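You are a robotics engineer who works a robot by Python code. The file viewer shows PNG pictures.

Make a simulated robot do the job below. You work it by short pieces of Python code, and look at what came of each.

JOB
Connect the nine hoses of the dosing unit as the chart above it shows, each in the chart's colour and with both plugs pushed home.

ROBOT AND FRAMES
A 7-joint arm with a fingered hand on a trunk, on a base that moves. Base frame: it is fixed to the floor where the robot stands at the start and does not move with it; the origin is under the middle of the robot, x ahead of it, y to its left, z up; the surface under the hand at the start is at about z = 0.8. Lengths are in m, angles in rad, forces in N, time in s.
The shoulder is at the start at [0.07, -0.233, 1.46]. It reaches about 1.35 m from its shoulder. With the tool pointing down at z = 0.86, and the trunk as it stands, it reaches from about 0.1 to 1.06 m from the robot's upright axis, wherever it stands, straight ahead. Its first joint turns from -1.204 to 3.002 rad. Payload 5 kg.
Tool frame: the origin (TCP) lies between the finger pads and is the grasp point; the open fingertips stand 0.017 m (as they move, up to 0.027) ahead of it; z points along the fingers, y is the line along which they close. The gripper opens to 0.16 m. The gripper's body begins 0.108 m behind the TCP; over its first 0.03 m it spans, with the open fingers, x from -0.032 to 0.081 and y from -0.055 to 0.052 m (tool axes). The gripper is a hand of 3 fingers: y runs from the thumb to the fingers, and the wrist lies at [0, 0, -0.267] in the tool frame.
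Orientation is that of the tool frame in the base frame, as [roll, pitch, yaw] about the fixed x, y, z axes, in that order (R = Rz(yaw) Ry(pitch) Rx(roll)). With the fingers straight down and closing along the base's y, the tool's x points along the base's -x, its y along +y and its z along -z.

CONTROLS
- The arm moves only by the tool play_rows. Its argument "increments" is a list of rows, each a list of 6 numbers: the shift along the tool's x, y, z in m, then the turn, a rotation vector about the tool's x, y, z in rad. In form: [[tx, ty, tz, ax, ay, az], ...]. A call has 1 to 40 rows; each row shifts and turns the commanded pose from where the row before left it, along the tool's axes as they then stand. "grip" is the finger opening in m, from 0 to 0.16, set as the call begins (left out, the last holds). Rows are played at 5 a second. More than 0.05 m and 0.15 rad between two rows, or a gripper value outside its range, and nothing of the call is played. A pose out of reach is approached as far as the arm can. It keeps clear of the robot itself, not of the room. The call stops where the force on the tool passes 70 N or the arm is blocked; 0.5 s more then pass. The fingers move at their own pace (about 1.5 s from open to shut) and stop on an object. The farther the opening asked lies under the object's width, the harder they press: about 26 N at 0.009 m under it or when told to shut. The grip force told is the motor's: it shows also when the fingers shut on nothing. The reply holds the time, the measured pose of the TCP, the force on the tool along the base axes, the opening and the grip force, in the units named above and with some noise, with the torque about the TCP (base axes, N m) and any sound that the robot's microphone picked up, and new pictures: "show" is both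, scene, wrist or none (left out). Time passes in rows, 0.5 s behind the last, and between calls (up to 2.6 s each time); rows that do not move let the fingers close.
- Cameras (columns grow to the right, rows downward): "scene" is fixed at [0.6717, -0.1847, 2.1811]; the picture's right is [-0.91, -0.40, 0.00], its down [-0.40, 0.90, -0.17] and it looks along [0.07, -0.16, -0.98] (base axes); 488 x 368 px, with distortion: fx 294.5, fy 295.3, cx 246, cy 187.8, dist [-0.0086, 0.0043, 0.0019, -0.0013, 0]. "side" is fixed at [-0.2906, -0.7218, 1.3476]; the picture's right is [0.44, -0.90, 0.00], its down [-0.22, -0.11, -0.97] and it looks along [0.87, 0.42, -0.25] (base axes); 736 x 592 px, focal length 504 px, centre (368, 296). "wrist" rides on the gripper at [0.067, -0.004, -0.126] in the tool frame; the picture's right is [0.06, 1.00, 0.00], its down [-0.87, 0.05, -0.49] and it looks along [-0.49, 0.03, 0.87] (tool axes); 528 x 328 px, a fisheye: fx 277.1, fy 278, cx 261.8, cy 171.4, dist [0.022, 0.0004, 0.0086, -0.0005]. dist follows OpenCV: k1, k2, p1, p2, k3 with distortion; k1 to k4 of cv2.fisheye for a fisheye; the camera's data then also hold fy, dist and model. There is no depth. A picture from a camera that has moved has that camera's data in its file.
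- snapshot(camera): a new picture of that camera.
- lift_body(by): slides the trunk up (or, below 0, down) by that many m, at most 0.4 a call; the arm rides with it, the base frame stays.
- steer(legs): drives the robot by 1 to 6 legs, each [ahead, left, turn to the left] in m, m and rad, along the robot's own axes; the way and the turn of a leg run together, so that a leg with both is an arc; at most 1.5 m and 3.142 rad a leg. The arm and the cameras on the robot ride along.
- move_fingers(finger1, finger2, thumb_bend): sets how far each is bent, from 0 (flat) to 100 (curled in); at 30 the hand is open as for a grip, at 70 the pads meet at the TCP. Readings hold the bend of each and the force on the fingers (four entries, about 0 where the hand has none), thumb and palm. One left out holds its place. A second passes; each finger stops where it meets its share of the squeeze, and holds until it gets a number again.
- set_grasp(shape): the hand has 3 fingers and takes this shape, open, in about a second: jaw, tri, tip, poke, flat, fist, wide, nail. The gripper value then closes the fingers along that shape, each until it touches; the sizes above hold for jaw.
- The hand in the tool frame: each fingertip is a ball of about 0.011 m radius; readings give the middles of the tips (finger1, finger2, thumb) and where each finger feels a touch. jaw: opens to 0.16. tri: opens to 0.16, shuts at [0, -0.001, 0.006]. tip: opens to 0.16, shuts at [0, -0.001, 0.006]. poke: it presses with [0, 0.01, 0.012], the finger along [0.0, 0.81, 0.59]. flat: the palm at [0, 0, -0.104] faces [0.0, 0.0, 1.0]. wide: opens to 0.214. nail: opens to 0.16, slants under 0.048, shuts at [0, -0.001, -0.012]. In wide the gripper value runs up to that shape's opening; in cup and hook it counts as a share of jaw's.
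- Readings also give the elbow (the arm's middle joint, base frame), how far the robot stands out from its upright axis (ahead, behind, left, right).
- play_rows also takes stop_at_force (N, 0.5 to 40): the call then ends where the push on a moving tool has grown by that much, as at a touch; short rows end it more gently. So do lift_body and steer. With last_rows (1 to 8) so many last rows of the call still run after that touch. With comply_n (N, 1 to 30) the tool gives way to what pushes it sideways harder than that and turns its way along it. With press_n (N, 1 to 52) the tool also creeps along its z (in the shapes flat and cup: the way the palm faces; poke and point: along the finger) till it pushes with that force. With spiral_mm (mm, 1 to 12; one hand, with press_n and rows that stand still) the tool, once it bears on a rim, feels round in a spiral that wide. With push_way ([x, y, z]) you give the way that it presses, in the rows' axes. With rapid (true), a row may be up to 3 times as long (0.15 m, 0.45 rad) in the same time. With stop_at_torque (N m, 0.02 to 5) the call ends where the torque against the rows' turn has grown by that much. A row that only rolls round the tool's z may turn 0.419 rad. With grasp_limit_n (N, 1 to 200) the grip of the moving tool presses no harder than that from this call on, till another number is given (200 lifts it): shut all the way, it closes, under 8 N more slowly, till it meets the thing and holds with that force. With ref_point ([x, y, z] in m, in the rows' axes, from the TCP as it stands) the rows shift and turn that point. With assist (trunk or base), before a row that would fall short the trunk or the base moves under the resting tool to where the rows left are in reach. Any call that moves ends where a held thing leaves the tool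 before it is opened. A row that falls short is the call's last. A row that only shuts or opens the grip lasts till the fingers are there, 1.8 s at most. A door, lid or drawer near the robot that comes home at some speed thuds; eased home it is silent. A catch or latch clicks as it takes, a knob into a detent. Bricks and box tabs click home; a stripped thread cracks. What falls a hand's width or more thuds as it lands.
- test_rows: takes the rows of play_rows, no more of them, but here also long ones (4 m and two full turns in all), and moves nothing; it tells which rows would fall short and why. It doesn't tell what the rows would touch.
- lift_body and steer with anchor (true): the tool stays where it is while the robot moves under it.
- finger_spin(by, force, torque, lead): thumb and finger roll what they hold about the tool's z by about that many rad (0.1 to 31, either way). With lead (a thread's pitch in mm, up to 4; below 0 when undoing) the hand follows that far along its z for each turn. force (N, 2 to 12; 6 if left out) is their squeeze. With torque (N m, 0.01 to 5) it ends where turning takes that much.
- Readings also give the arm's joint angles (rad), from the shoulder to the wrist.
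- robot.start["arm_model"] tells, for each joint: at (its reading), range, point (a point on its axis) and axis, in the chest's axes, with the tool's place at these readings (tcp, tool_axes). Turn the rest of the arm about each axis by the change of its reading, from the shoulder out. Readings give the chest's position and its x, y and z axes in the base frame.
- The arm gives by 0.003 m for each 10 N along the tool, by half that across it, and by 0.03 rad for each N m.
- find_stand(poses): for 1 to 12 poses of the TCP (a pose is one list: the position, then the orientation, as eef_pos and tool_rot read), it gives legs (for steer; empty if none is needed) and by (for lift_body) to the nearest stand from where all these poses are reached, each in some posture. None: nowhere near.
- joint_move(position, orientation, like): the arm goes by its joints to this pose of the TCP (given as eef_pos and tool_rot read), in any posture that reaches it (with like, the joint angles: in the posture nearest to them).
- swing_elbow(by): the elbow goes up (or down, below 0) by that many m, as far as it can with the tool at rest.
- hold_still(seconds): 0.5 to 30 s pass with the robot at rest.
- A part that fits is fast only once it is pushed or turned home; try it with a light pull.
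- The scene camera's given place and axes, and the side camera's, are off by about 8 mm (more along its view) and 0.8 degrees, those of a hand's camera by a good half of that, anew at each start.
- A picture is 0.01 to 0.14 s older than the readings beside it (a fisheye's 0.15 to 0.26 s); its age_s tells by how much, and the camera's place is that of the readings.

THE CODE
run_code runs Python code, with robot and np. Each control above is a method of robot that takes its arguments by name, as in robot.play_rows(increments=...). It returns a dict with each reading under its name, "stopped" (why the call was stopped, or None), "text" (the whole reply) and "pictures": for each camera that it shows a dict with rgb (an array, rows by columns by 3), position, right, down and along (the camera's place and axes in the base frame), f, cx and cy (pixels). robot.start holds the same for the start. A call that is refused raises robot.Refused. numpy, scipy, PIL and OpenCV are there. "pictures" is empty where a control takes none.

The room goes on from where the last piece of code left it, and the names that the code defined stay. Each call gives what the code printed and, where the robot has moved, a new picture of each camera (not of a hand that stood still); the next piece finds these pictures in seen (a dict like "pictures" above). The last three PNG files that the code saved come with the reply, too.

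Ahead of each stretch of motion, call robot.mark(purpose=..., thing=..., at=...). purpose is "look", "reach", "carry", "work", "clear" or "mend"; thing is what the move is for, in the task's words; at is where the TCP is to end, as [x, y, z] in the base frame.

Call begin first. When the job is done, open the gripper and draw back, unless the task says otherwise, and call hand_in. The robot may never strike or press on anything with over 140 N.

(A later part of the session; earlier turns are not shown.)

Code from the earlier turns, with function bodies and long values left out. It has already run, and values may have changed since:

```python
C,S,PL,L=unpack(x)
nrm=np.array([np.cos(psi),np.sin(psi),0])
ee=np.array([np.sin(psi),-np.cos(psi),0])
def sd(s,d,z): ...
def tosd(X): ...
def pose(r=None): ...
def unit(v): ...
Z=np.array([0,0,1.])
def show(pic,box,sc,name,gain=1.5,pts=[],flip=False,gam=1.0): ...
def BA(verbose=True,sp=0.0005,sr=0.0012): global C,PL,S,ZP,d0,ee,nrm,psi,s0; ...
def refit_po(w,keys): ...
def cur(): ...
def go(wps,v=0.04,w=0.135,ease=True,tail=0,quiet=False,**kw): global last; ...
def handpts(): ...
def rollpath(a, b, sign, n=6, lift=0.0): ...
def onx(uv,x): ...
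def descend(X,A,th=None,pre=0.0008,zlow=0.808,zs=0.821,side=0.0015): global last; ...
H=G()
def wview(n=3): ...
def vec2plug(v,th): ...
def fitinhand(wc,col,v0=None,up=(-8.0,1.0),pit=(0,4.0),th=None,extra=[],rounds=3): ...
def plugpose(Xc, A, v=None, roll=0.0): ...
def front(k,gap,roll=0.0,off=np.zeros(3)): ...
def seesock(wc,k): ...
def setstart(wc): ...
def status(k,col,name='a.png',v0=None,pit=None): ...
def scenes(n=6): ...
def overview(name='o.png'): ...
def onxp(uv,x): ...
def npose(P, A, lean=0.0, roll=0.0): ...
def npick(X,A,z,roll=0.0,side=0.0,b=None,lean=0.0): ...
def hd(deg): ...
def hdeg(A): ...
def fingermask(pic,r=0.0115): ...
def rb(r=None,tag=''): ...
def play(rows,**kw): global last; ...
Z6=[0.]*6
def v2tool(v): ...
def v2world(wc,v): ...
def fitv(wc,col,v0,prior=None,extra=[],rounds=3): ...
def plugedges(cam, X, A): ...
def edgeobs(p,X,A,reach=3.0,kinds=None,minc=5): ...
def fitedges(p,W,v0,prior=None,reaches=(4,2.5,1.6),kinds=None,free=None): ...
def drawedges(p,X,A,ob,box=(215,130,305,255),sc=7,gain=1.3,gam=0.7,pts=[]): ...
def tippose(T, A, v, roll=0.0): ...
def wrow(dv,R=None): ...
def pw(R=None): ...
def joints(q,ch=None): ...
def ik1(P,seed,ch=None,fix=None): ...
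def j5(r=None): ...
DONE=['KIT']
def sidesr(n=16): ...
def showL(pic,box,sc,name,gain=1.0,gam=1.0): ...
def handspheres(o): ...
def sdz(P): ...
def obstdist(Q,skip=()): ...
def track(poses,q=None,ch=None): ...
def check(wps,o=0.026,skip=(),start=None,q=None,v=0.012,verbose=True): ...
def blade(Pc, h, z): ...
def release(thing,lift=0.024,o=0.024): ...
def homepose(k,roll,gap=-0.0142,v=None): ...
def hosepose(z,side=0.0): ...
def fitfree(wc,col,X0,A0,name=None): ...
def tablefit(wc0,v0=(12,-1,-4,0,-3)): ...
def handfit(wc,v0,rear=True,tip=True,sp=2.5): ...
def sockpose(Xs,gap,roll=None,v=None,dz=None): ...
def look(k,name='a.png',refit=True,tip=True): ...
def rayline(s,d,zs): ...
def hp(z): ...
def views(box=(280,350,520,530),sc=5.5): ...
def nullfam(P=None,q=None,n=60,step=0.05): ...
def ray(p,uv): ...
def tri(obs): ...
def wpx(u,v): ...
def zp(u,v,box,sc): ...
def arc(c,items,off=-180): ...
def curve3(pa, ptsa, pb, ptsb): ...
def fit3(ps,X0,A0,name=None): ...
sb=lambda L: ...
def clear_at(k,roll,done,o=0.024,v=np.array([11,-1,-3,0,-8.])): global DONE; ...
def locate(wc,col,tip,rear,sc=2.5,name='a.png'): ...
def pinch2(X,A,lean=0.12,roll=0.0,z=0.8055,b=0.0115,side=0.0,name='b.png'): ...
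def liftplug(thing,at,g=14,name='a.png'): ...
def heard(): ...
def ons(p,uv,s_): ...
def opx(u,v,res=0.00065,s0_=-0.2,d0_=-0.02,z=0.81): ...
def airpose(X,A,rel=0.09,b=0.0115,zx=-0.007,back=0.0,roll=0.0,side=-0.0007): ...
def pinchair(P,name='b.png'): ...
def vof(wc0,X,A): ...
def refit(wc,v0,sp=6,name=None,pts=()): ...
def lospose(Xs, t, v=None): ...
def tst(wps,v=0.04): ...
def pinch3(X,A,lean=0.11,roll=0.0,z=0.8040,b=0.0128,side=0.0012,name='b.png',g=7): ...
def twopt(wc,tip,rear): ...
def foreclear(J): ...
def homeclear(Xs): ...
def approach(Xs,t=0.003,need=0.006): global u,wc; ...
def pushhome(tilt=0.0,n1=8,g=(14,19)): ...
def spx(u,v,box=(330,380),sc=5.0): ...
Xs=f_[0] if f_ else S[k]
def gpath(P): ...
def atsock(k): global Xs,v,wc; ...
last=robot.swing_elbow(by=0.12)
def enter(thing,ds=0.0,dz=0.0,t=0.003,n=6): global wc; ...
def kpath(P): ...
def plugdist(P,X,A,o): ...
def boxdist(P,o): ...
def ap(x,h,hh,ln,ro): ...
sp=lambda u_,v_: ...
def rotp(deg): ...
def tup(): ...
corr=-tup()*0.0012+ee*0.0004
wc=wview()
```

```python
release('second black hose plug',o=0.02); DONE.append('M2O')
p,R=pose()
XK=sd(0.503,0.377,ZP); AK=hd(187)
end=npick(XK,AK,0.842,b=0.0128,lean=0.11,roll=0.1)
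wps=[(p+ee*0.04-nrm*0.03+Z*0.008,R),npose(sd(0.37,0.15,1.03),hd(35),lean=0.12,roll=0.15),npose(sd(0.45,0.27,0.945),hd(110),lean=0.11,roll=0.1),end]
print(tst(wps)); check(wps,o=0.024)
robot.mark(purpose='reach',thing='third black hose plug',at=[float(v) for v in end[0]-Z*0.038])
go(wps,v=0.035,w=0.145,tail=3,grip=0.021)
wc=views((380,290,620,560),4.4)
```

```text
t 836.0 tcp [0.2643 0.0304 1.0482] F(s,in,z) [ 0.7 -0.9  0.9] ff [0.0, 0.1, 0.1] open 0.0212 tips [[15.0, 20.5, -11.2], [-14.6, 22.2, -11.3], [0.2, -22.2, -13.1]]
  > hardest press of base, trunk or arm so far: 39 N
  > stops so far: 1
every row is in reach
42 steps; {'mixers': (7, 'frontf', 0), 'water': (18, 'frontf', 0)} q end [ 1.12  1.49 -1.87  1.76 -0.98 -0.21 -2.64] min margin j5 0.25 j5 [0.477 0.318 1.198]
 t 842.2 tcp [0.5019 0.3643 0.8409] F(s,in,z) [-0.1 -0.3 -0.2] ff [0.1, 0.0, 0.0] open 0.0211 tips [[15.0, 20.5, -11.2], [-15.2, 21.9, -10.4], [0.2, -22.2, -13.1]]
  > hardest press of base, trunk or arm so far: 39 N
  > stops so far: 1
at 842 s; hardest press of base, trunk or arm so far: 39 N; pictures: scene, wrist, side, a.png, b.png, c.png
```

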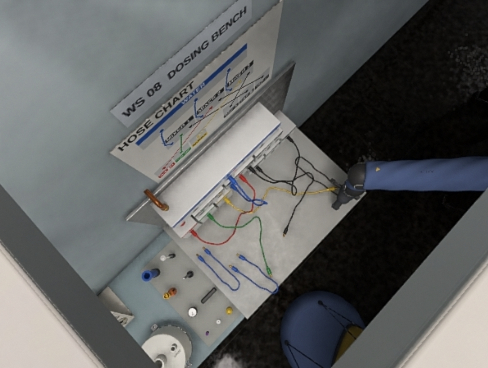

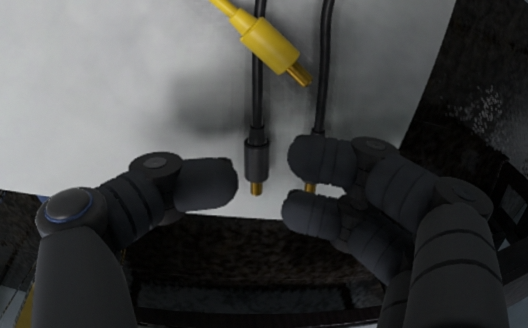

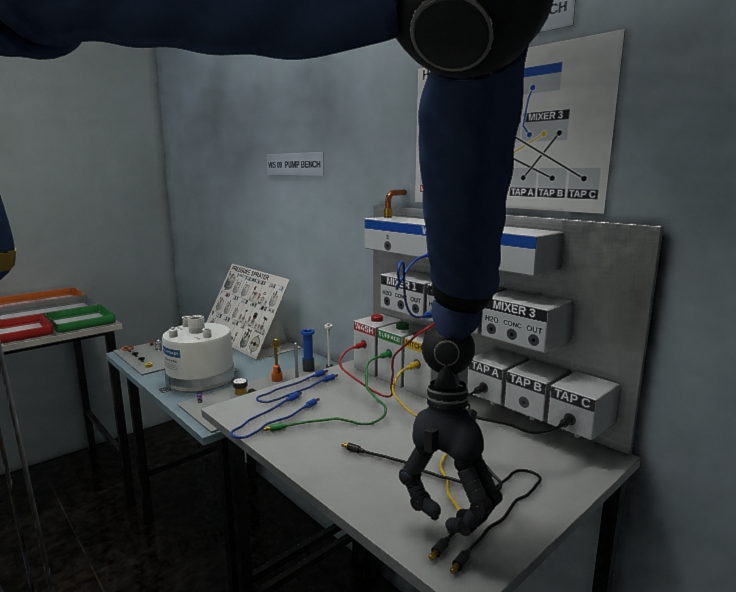

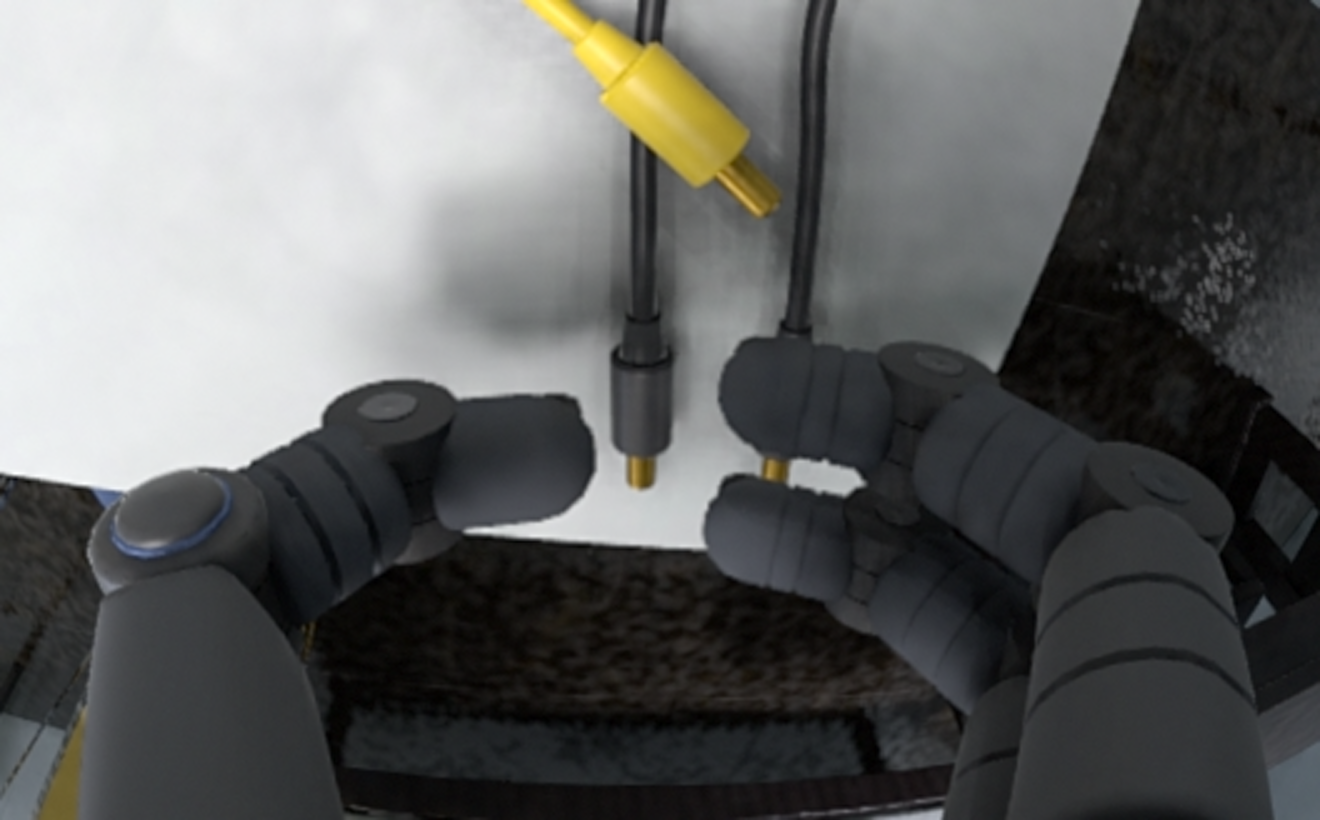

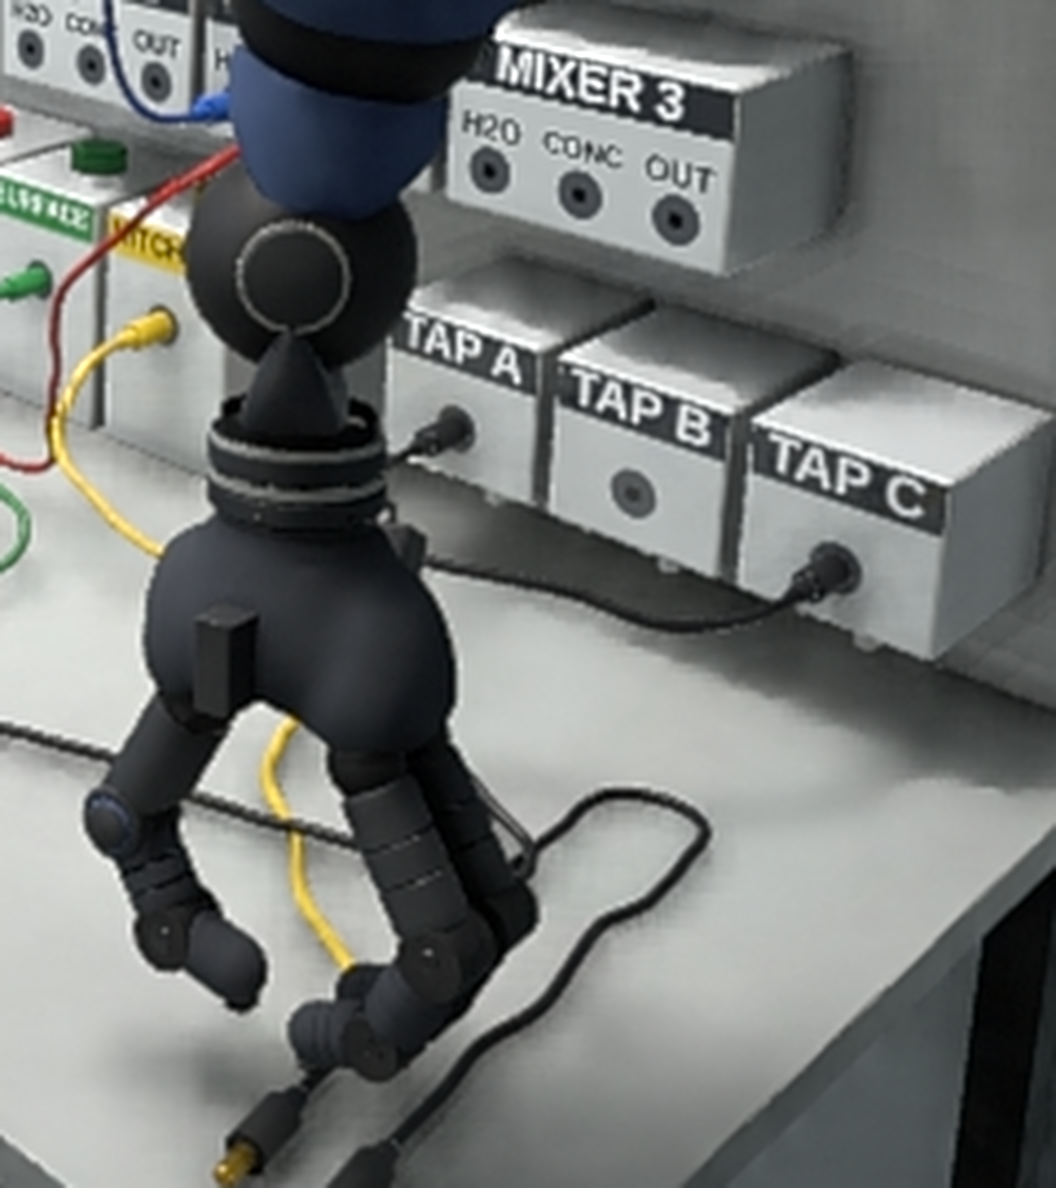

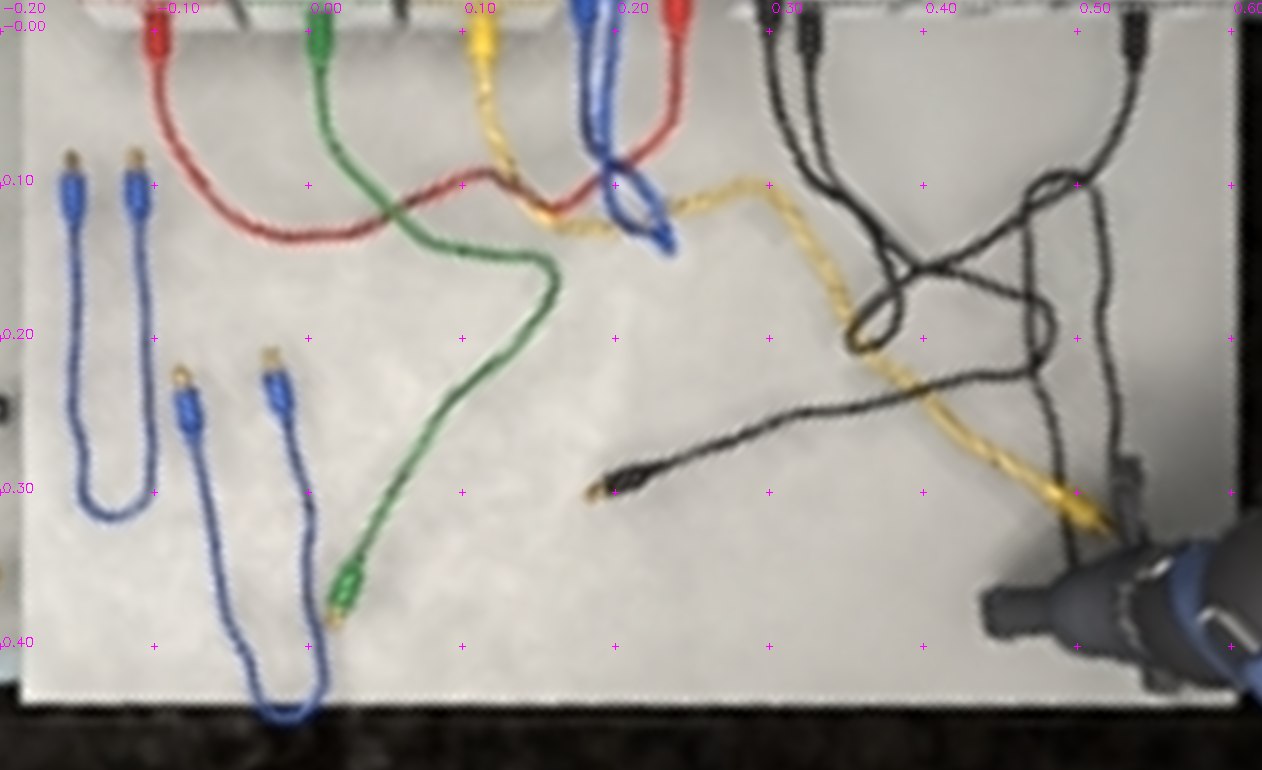

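```python
import inspect
wc=views()
print(tosd(pose()[0]).round(4), last['joint angles'])
```

```text
[0.5019 0.3643 0.8409] [1.035, 1.484, -1.782, 1.754, -0.988, -0.211, -2.646]
at 842 s; hardest press of base, trunk or arm so far: 39 N; pictures: a.png, b.png, c.png
```

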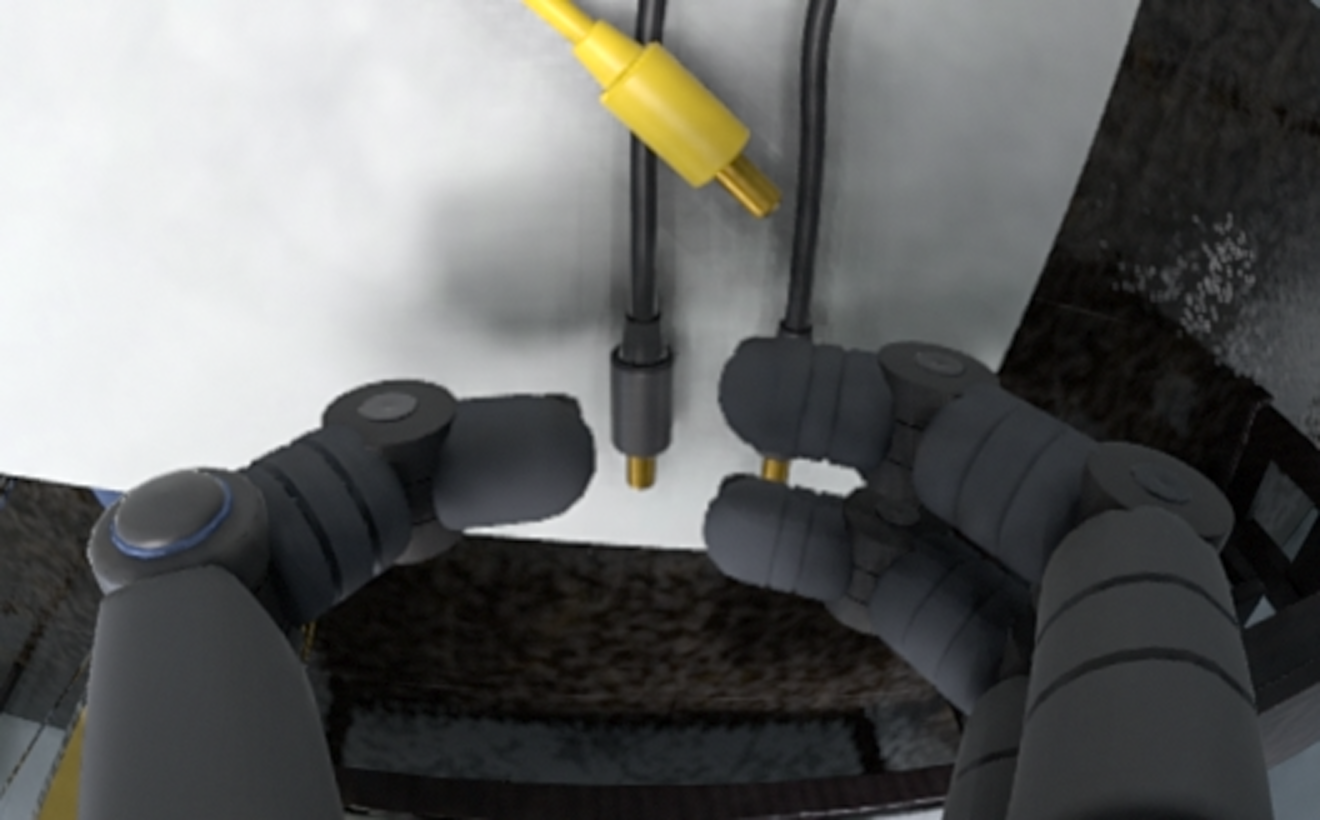

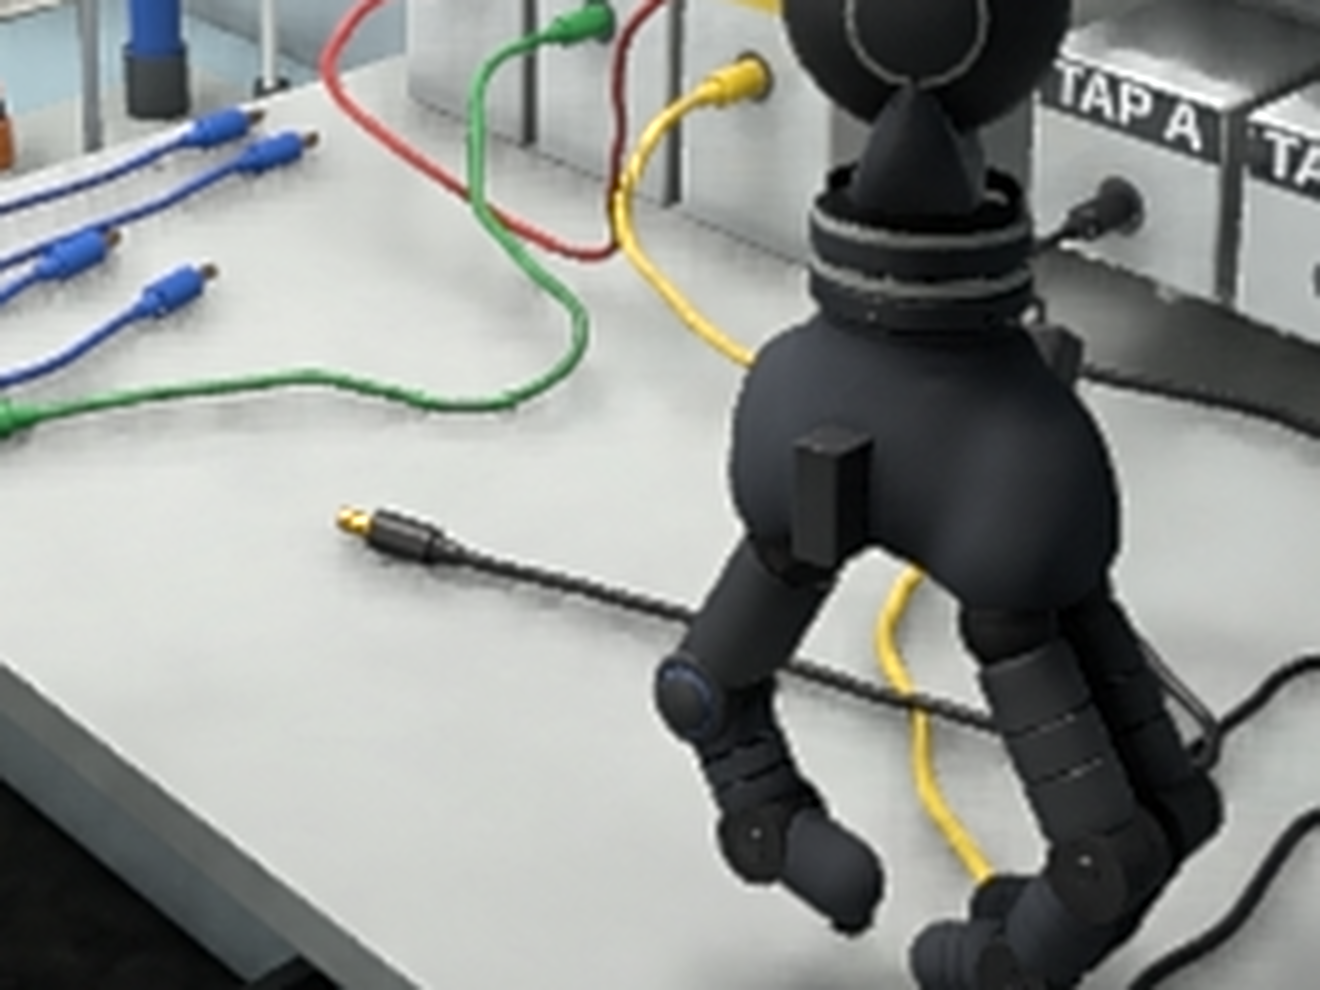

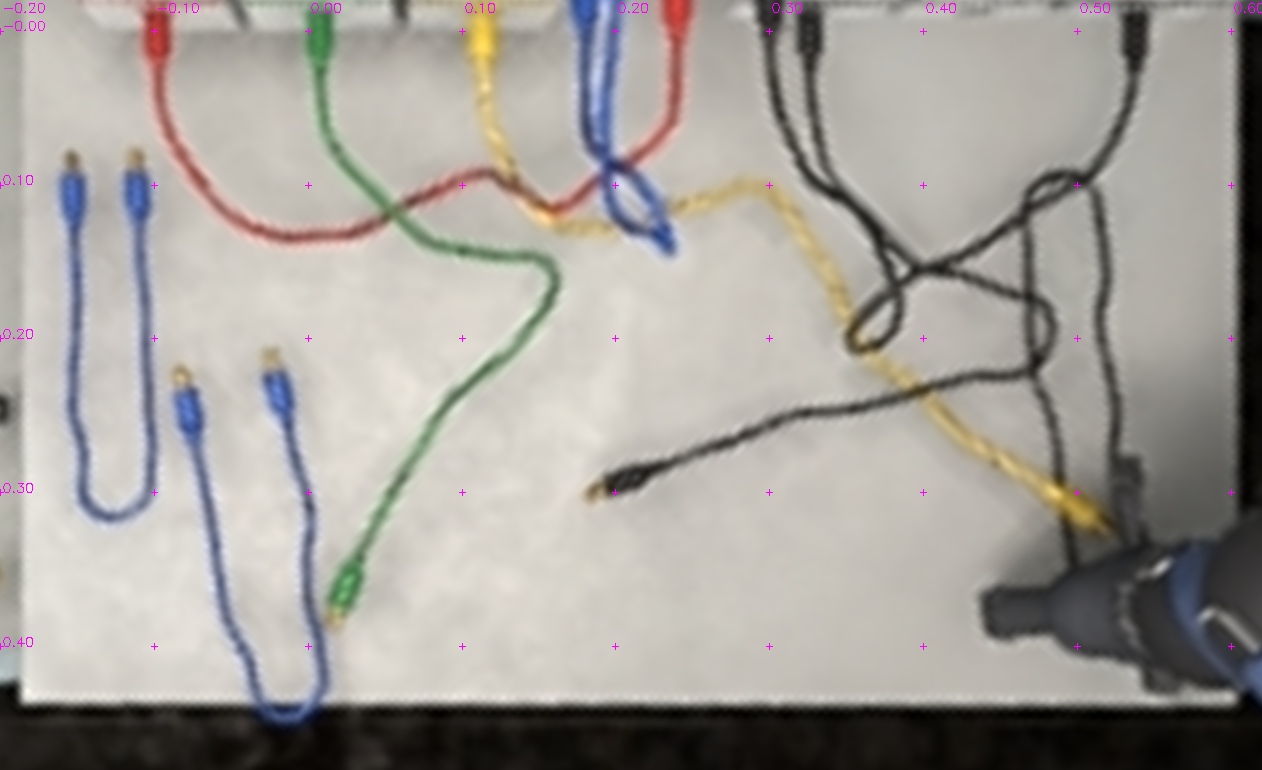

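```python
X,A=locate(wc,'K',(640,488),(645,317))
X2_,A2_=twopt(wc,(772,488),(797,327))
XY,AY=twopt(wc,(768,207),(590,30))
U=np.cross(Z,A)
for roll in (0.1,0.2,0.3):
  for z in (0.8095,0.8125):
    for side in (-0.004,-0.002,0.0):
        P=npick(X,A,z,roll=roll,side=side,b=0.0128,lean=0.11)
        print(roll,z,side,plugdist(P,X,A,0.021),plugdist(P,X2_,A2_,0.021),plugdist(P,XY+Z*0.004,AY,0.021),boxdist(P,0.021))
```

```text
fit [0.5064 0.3809 0.8085] -170.6 pitch 1.2 vs area fit [0.4 0.  0. ] 0.2 res 0.23 66 in tool [-11.   -1.2  34.8]
len 51.0 [0.5439 0.3791 0.8085] -170.9
len 53.2 [0.5021 0.3115 0.8085] -125.2
0.1 0.8095 -0.004 (np.float64(5.1), 'frontf') (np.float64(3.9), 'frontf') (np.float64(9.6), 'rearf') {'table': (np.float64(7.1), 'thumb')}
0.1 0.8095 -0.002 (np.float64(6.5), 'frontf') (np.float64(3.2), 'frontf') (np.float64(9.4), 'rearf') {'table': (np.float64(7.1), 'thumb')}
0.1 0.8095 0.0 (np.float64(7.0), 'thumb') (np.float64(2.6), 'frontf') (np.float64(9.3), 'rearf') {'table': (np.float64(7.1), 'thumb')}
0.1 0.8125 -0.004 (np.float64(7.3), 'frontf') (np.float64(6.7), 'frontf') (np.float64(11.1), 'rearf') {'table': (np.float64(10.1), 'thumb')}
0.1 0.8125 -0.002 (np.float64(8.6), 'frontf') (np.float64(6.0), 'frontf') (np.float64(10.9), 'rearf') {'table': (np.float64(10.1), 'thumb')}
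0.1 0.8125 0.0 (np.float64(8.4), 'thumb') (np.float64(5.6), 'frontf') (np.float64(10.9), 'rearf') {'table': (np.float64(10.1), 'thumb')}
0.2 0.8095 -0.004 (np.float64(5.4), 'frontf') (np.float64(7.6), 'frontf') (np.float64(11.1), 'rearf') {'table': (np.float64(2.7), 'thumb')}
0.2 0.8095 -0.002 (np.float64(6.7), 'frontf') (np.float64(6.9), 'frontf') (np.float64(10.8), 'rearf') {'table': (np.float64(2.7), 'thumb')}
0.2 0.8095 0.0 (np.float64(6.9), 'thumb') (np.float64(6.2), 'frontf') (np.float64(10.7), 'rearf') {'table': (np.float64(2.7), 'thumb')}
0.2 0.8125 -0.004 (np.float64(7.9), 'frontf') (np.float64(10.4), 'frontf') (np.float64(12.9), 'rearf') {'table': (np.float64(5.7), 'thumb')}
0.2 0.8125 -0.002 (np.float64(9.0), 'frontf') (np.float64(9.7), 'frontf') (np.float64(12.6), 'rearf') {'table': (np.float64(5.7), 'thumb')}
0.2 0.8125 0.0 (np.float64(8.0), 'thumb') (np.float64(9.1), 'frontf') (np.float64(12.2), 'rearf') {'table': (np.float64(5.7), 'thumb')}
0.3 0.8095 -0.004 (np.float64(5.8), 'frontf') (np.float64(11.3), 'frontf') (np.float64(12.9), 'rearf') {'table': (np.float64(-2.2), 'thumb')}
0.3 0.8095 -0.002 (np.float64(6.9), 'frontf') (np.float64(10.5), 'frontf') (np.float64(12.5), 'rearf') {'table': (np.float64(-2.2), 'thumb')}
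0.3 0.8095 0.0 (np.float64(6.8), 'thumb') (np.float64(9.6), 'frontf') (np.float64(12.1), 'rearf') {'table': (np.float64(-2.2), 'thumb')}
0.3 0.8125 -0.004 (np.float64(8.4), 'frontf') (np.float64(14.0), 'frontf') (np.float64(14.8), 'rearf') {'table': (np.float64(0.8), 'thumb')}
0.3 0.8125 -0.002 (np.float64(9.4), 'frontf') (np.float64(13.2), 'frontf') (np.float64(14.4), 'rearf') {'table': (np.float64(0.8), 'thumb')}
0.3 0.8125 0.0 (np.float64(7.6), 'thumb') (np.float64(12.2), 'frontf') (np.float64(13.7), 'rearf') {'table': (np.float64(0.8), 'thumb')}
at 842 s; hardest press of base, trunk or arm so far: 39 N; pictures: a.png
```

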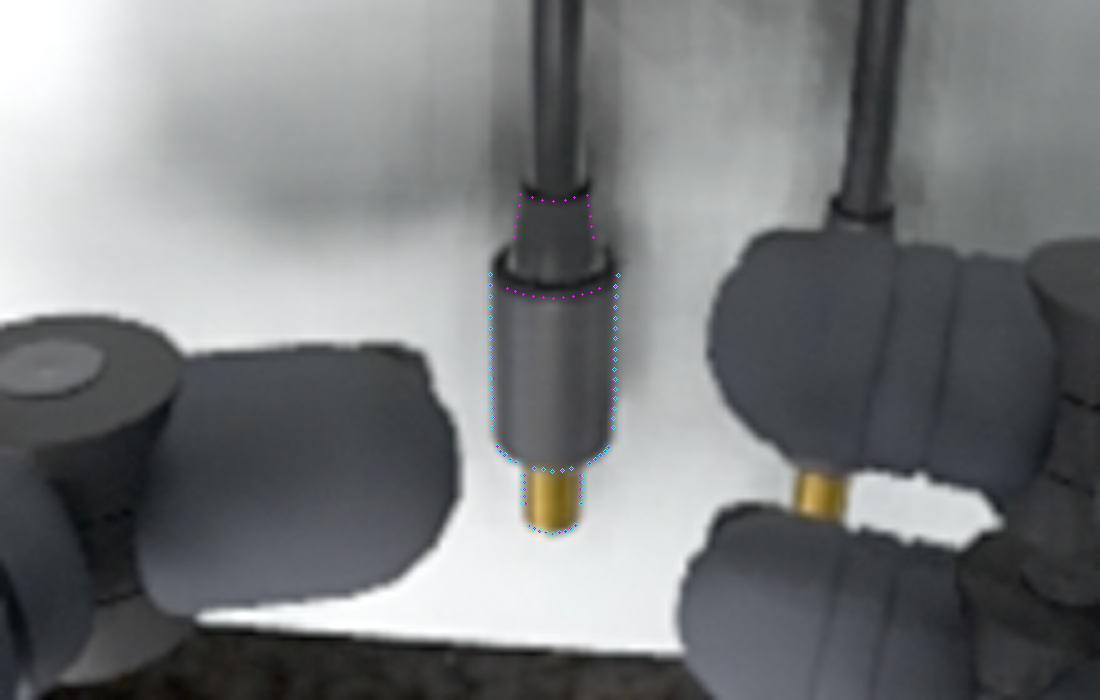

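```python
setstart(wc)
P1=npick(X,A,0.8092,roll=0.16,side=-0.001,b=0.0118,lean=0.11)
A1=hd(hdeg(A)-11); X1=X-U*0.031-A*0.002
P2=npick(X1,A1,0.8092,roll=0.10,side=-0.001,b=0.0118,lean=0.11)
P3=npick(X1+U*0.005,A1,0.8125,roll=0.04,side=0.0,b=0.0118,lean=0.11)
robot.mark(purpose='reach',thing='black hose plug',at=[float(x) for x in P3[0]])
r=go([P1],v=0.012,stop_at_force=5,quiet=True)
if not r['stopped']:
    go([P2,P3],v=0.008,w=0.06,tail=3)
wc=wview(); show(wc,(0,0,528,328),2.5,'a.png',1.2,gam=0.8)
```

```text
t 846.5 tcp [0.4803 0.3686 0.8122] F(s,in,z) [-0.  -0.1  0. ] ff [0.1, 0.1, 0.1] open 0.0211 tips [[15.0, 20.5, -11.2], [-15.2, 21.9, -10.4], [0.2, -22.2, -13.1]]
  > hardest press of base, trunk or arm so far: 39 N
  > stops so far: 1
at 847 s; hardest press of base, trunk or arm so far: 39 N; pictures: scene, wrist, side, a.png
```

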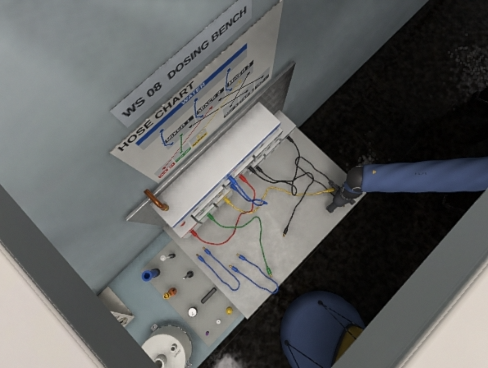

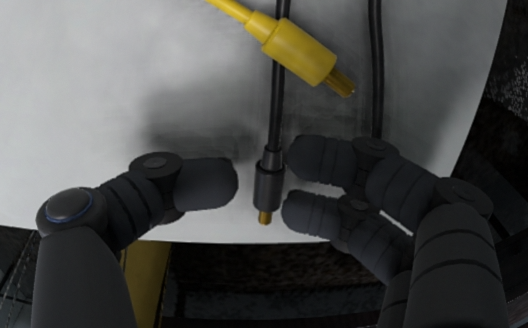

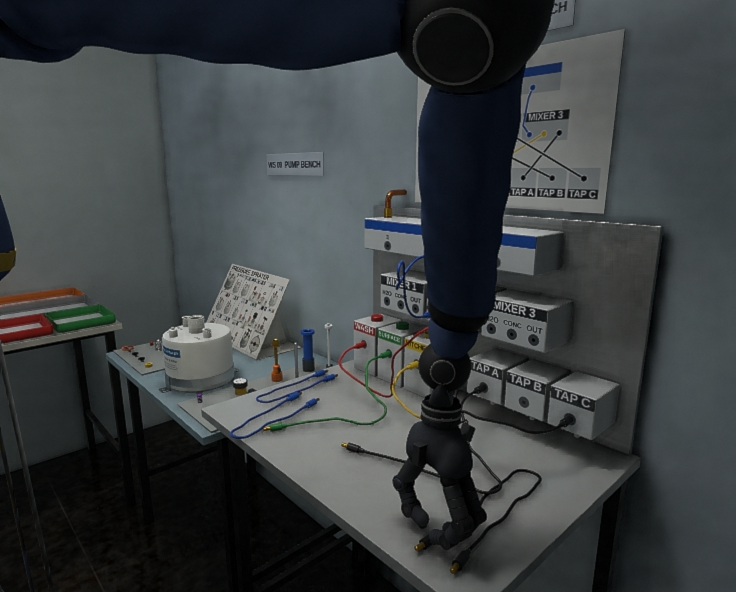

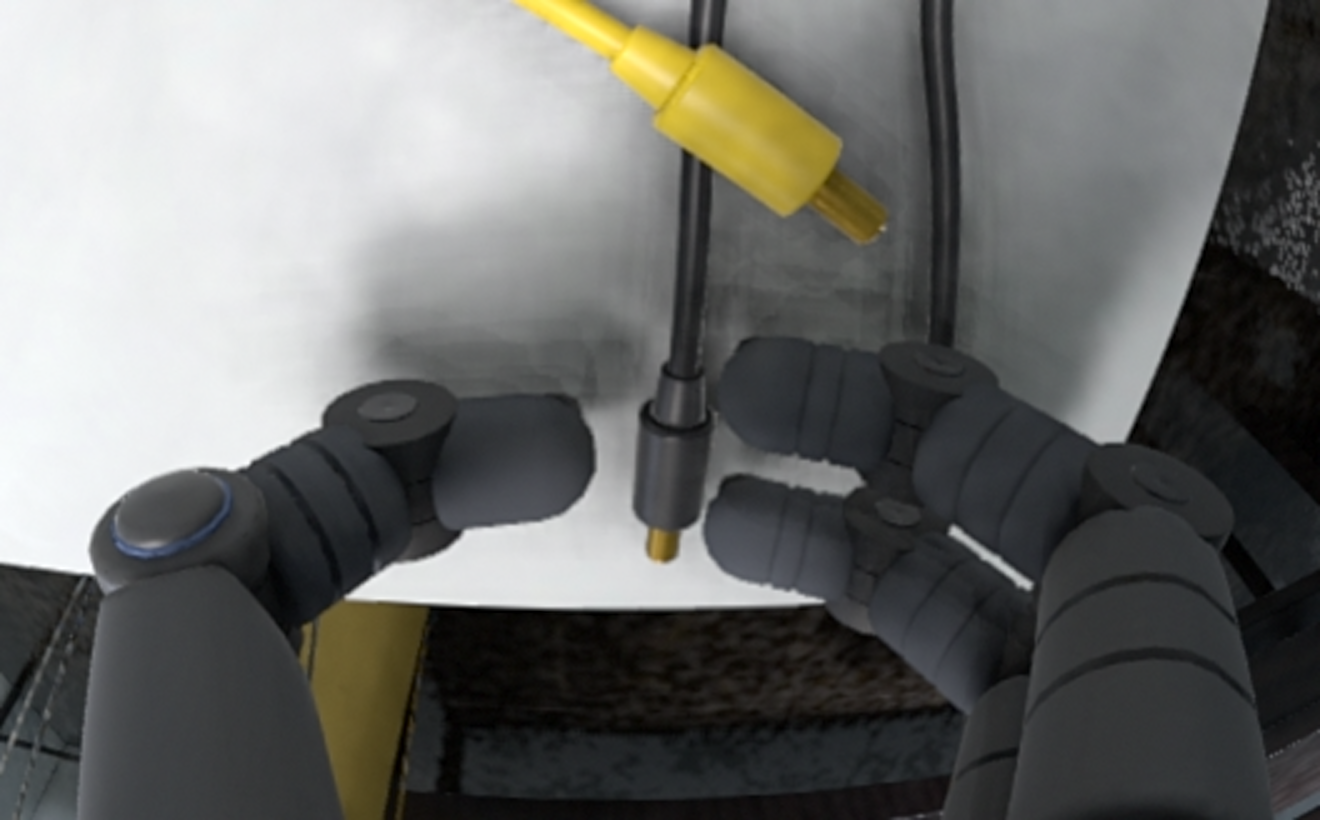

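```python
X,A=locate(wc,'K',(660,562),(683,368))
XY,AY=twopt(wc,(875,232),(622,50))
for roll in (0.0,0.05,0.1):
    P=npick(X,A,0.8042,roll=roll,side=0.0012,b=0.0126,lean=0.11)
    print(roll,plugdist(P,X2_,A2_,0.021),plugdist(P,XY+Z*0.004,AY,0.021),boxdist(P,0.021))
```

```text
fit [0.4843 0.3811 0.8085] 177.8 pitch 0.7 vs area fit [ 0.4 -0.1  0. ] 0.3 res 0.18 66 in tool [-10.4   5.6   4.9]
len 53.8 [0.4944 0.3135 0.8085] -122.6
0.0 (np.float64(-2.3), 'rearf') (np.float64(10.9), 'rearf') {'table': (np.float64(3.5), 'rearf')}
0.05 (np.float64(0.1), 'rearf') (np.float64(11.2), 'rearf') {'table': (np.float64(3.0), 'thumb')}
0.1 (np.float64(2.6), 'rearf') (np.float64(11.5), 'rearf') {'table': (np.float64(1.8), 'thumb')}
at 847 s; hardest press of base, trunk or arm so far: 39 N; pictures: a.png
```

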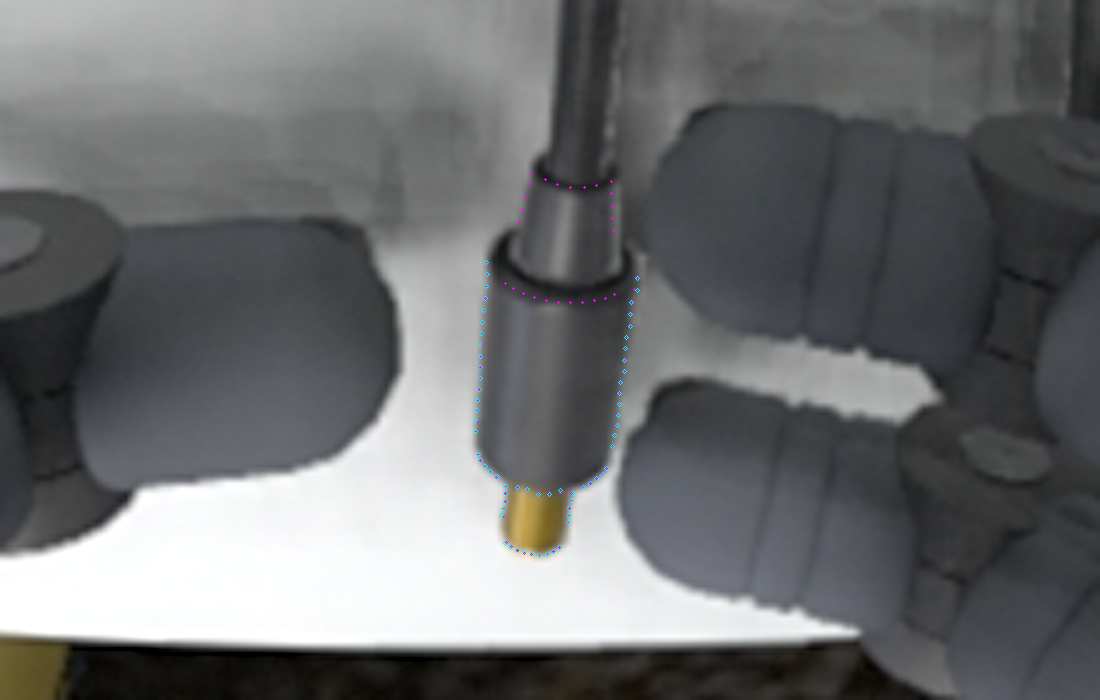

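```python
setstart(wc)
robot.mark(purpose='reach',thing='black hose plug',at=[float(x) for x in npick(X,A,0.8042,roll=0.09,side=0.0012,b=0.0126,lean=0.11)[0]])
wc=pinch3(X,A,lean=0.11,roll=0.09,z=0.8042,b=0.0126)
print(H.v)
```

```text
t 847.4 tcp [0.4873 0.3679 0.8046] F(s,in,z) [ 0.1 -0.5  1.2] ff [0.0, 0.0, 0.0] open 0.0211 tips [[15.0, 20.5, -11.2], [-15.2, 21.9, -10.4], [0.2, -22.2, -13.1]]
  > hardest press of base, trunk or arm so far: 39 N
  > stops so far: 1
 t 848.9 tcp [0.4878 0.3672 0.8045] F(s,in,z) [-0.3  0.1  0.4] ff [1.5, 4.4, 6.4] open 0.0052 tips [[14.9, 10.0, -11.2], [-15.6, 13.3, -10.7], [-0.6, -17.4, -12.2]]
  > touch: [[0.0083, 0.0028, -0.0026], [-0.0099, 0.0062, -0.0009], [-0.0047, -0.0098, -0.0022]]
  > hardest press of base, trunk or arm so far: 39 N
  > stops so far: 1
on bench v [13.8 -0.7 -1.4 -0.2 -5.6] world pitch 0.7 res 0.15 43
[13.8016 -0.6696 -1.3699 -0.1747 -5.6152]
at 849 s; hardest press of base, trunk or arm so far: 39 N; pictures: scene, wrist, side, b.png
```

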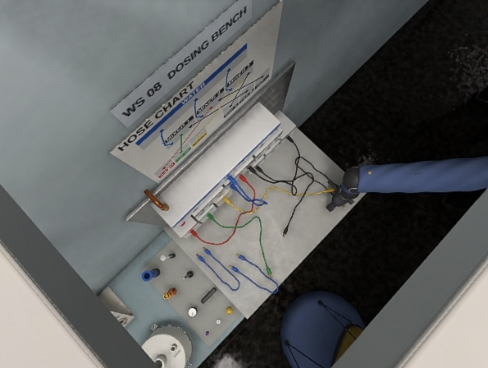

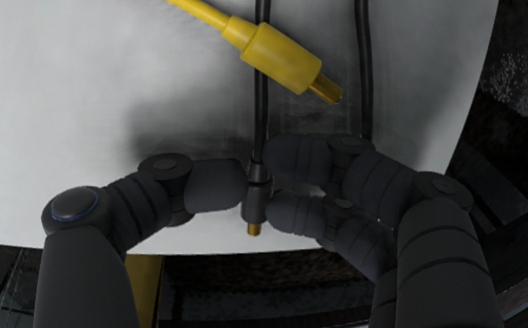

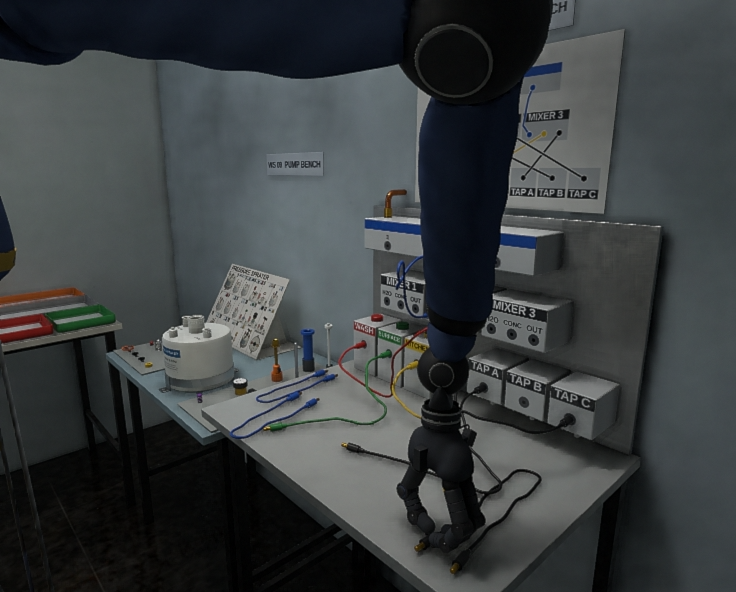

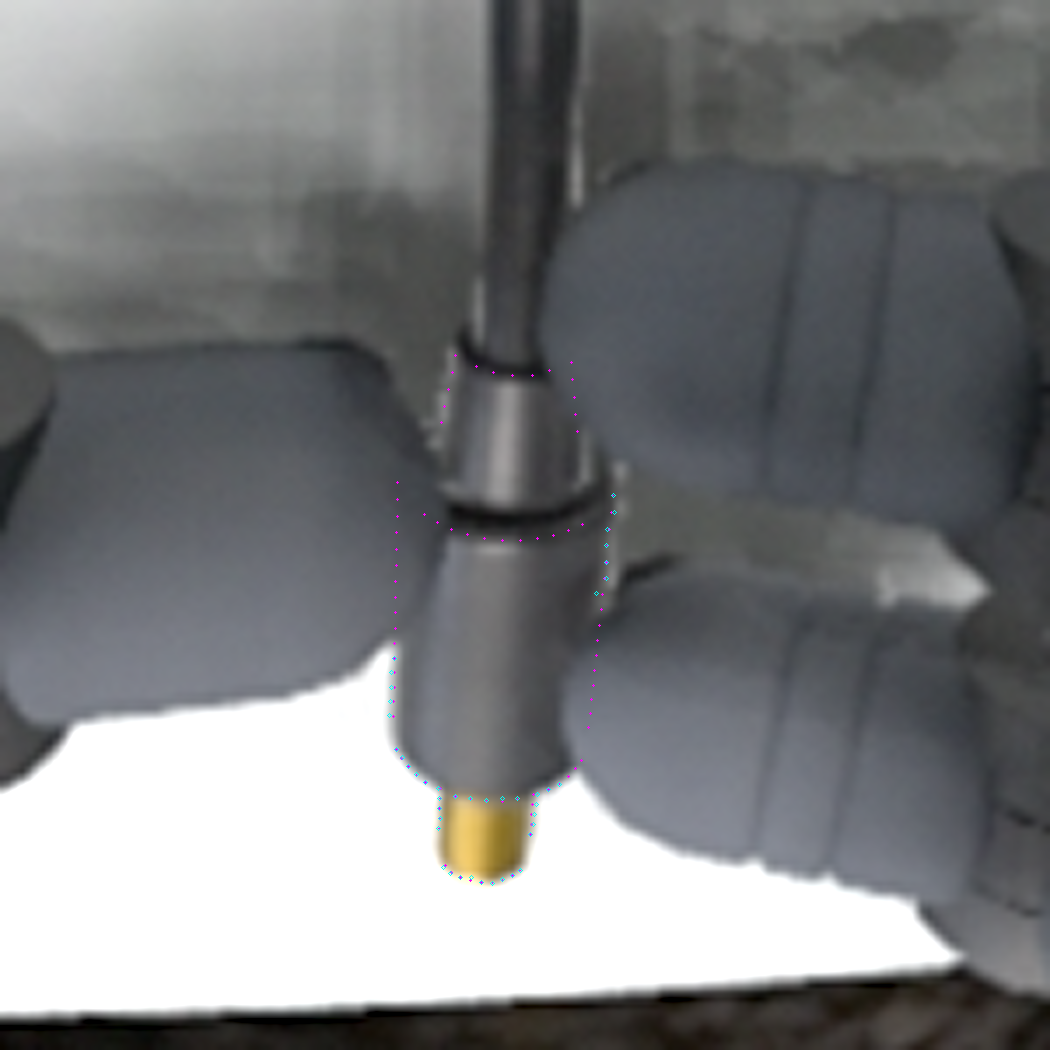

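```python
def hp(s,d,z,h,lean=0.11,roll=0.0): return npose(sd(s,d,z),hd(h),lean,roll)
W1=[hp(0.492,0.367,0.816,178,0.11,0.09),hp(0.535,0.362,0.84,181,0.11,0.05),hp(0.575,0.335,0.885,175,0.11,0.0),hp(0.585,0.27,0.97,140,0.15,0.0),hp(0.58,0.22,1.06,100,0.2,0.1)]
W2=[hp(0.57,0.20,1.18,55,0.35,0.2),hp(0.54,0.22,1.33,20,0.5,0.25)]
print(tst(W1+W2)); q=check(W1+W2,o=0.006)
```

```text
every row is in reach
52 steps; {'table': (14, 'thumb', 0)} q end [ 1.62  1.88 -1.36  1.78 -1.32  0.29  0.07] min margin j5 0.00 j5 [0.648 0.365 1.639]
at 849 s; hardest press of base, trunk or arm so far: 39 N; pictures: scene, wrist, side
```

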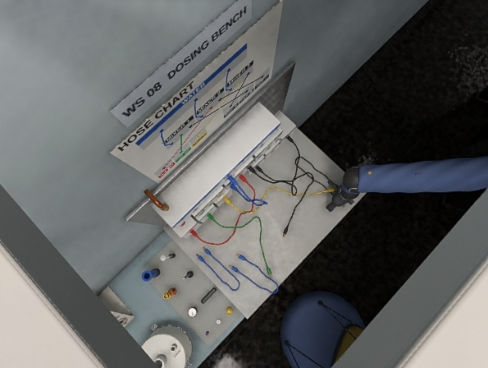

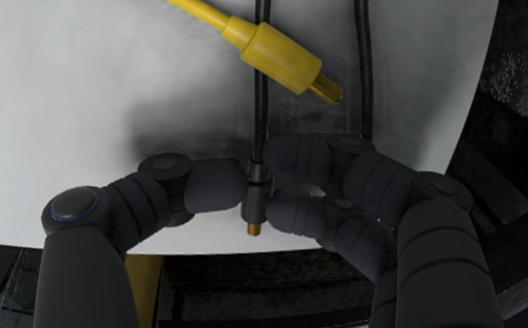

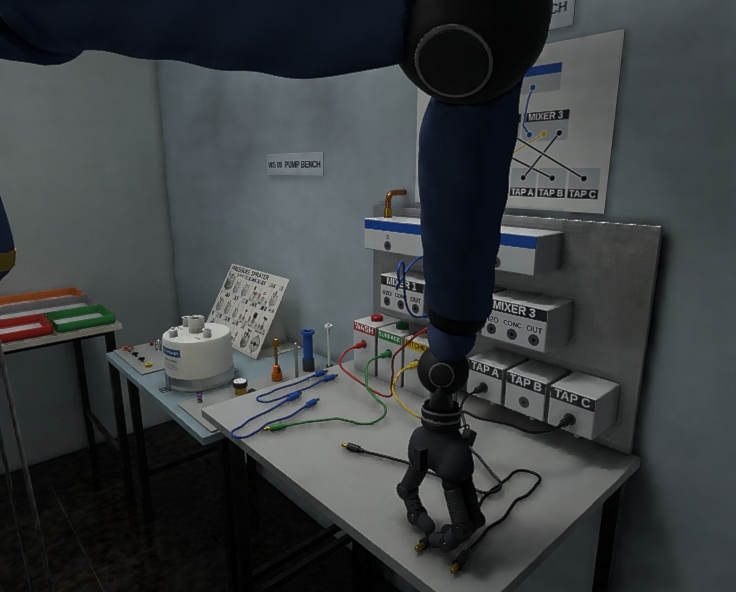

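```python
robot.mark(purpose='carry',thing='black hose plug to TAP B',at=[float(x) for x in sockpose(S['TB'],0.025,roll=0.3)[0]])
go(W1[:3],v=0.02,grip=0.0,grasp_limit_n=11)
wc=views(box=(330,380,620,592),sc=4.5)
```

```text
t 851.1 tcp [0.5738 0.3344 0.8852] F(s,in,z) [ 0.  -0.9 -0.5] ff [3.5, 6.3, 9.8] open 0.0046 tips [[14.9, 10.0, -11.2], [-14.3, 13.5, -11.2], [-0.6, -17.4, -12.2]]
  > touch: [[0.0086, 0.0037, -0.0015], [-0.0114, 0.0074, -0.0009], [-0.0055, -0.0085, -0.0018]]
  > hardest press of base, trunk or arm so far: 39 N
  > stops so far: 1
at 851 s; hardest press of base, trunk or arm so far: 39 N; pictures: scene, wrist, side, a.png, b.png, c.png
```

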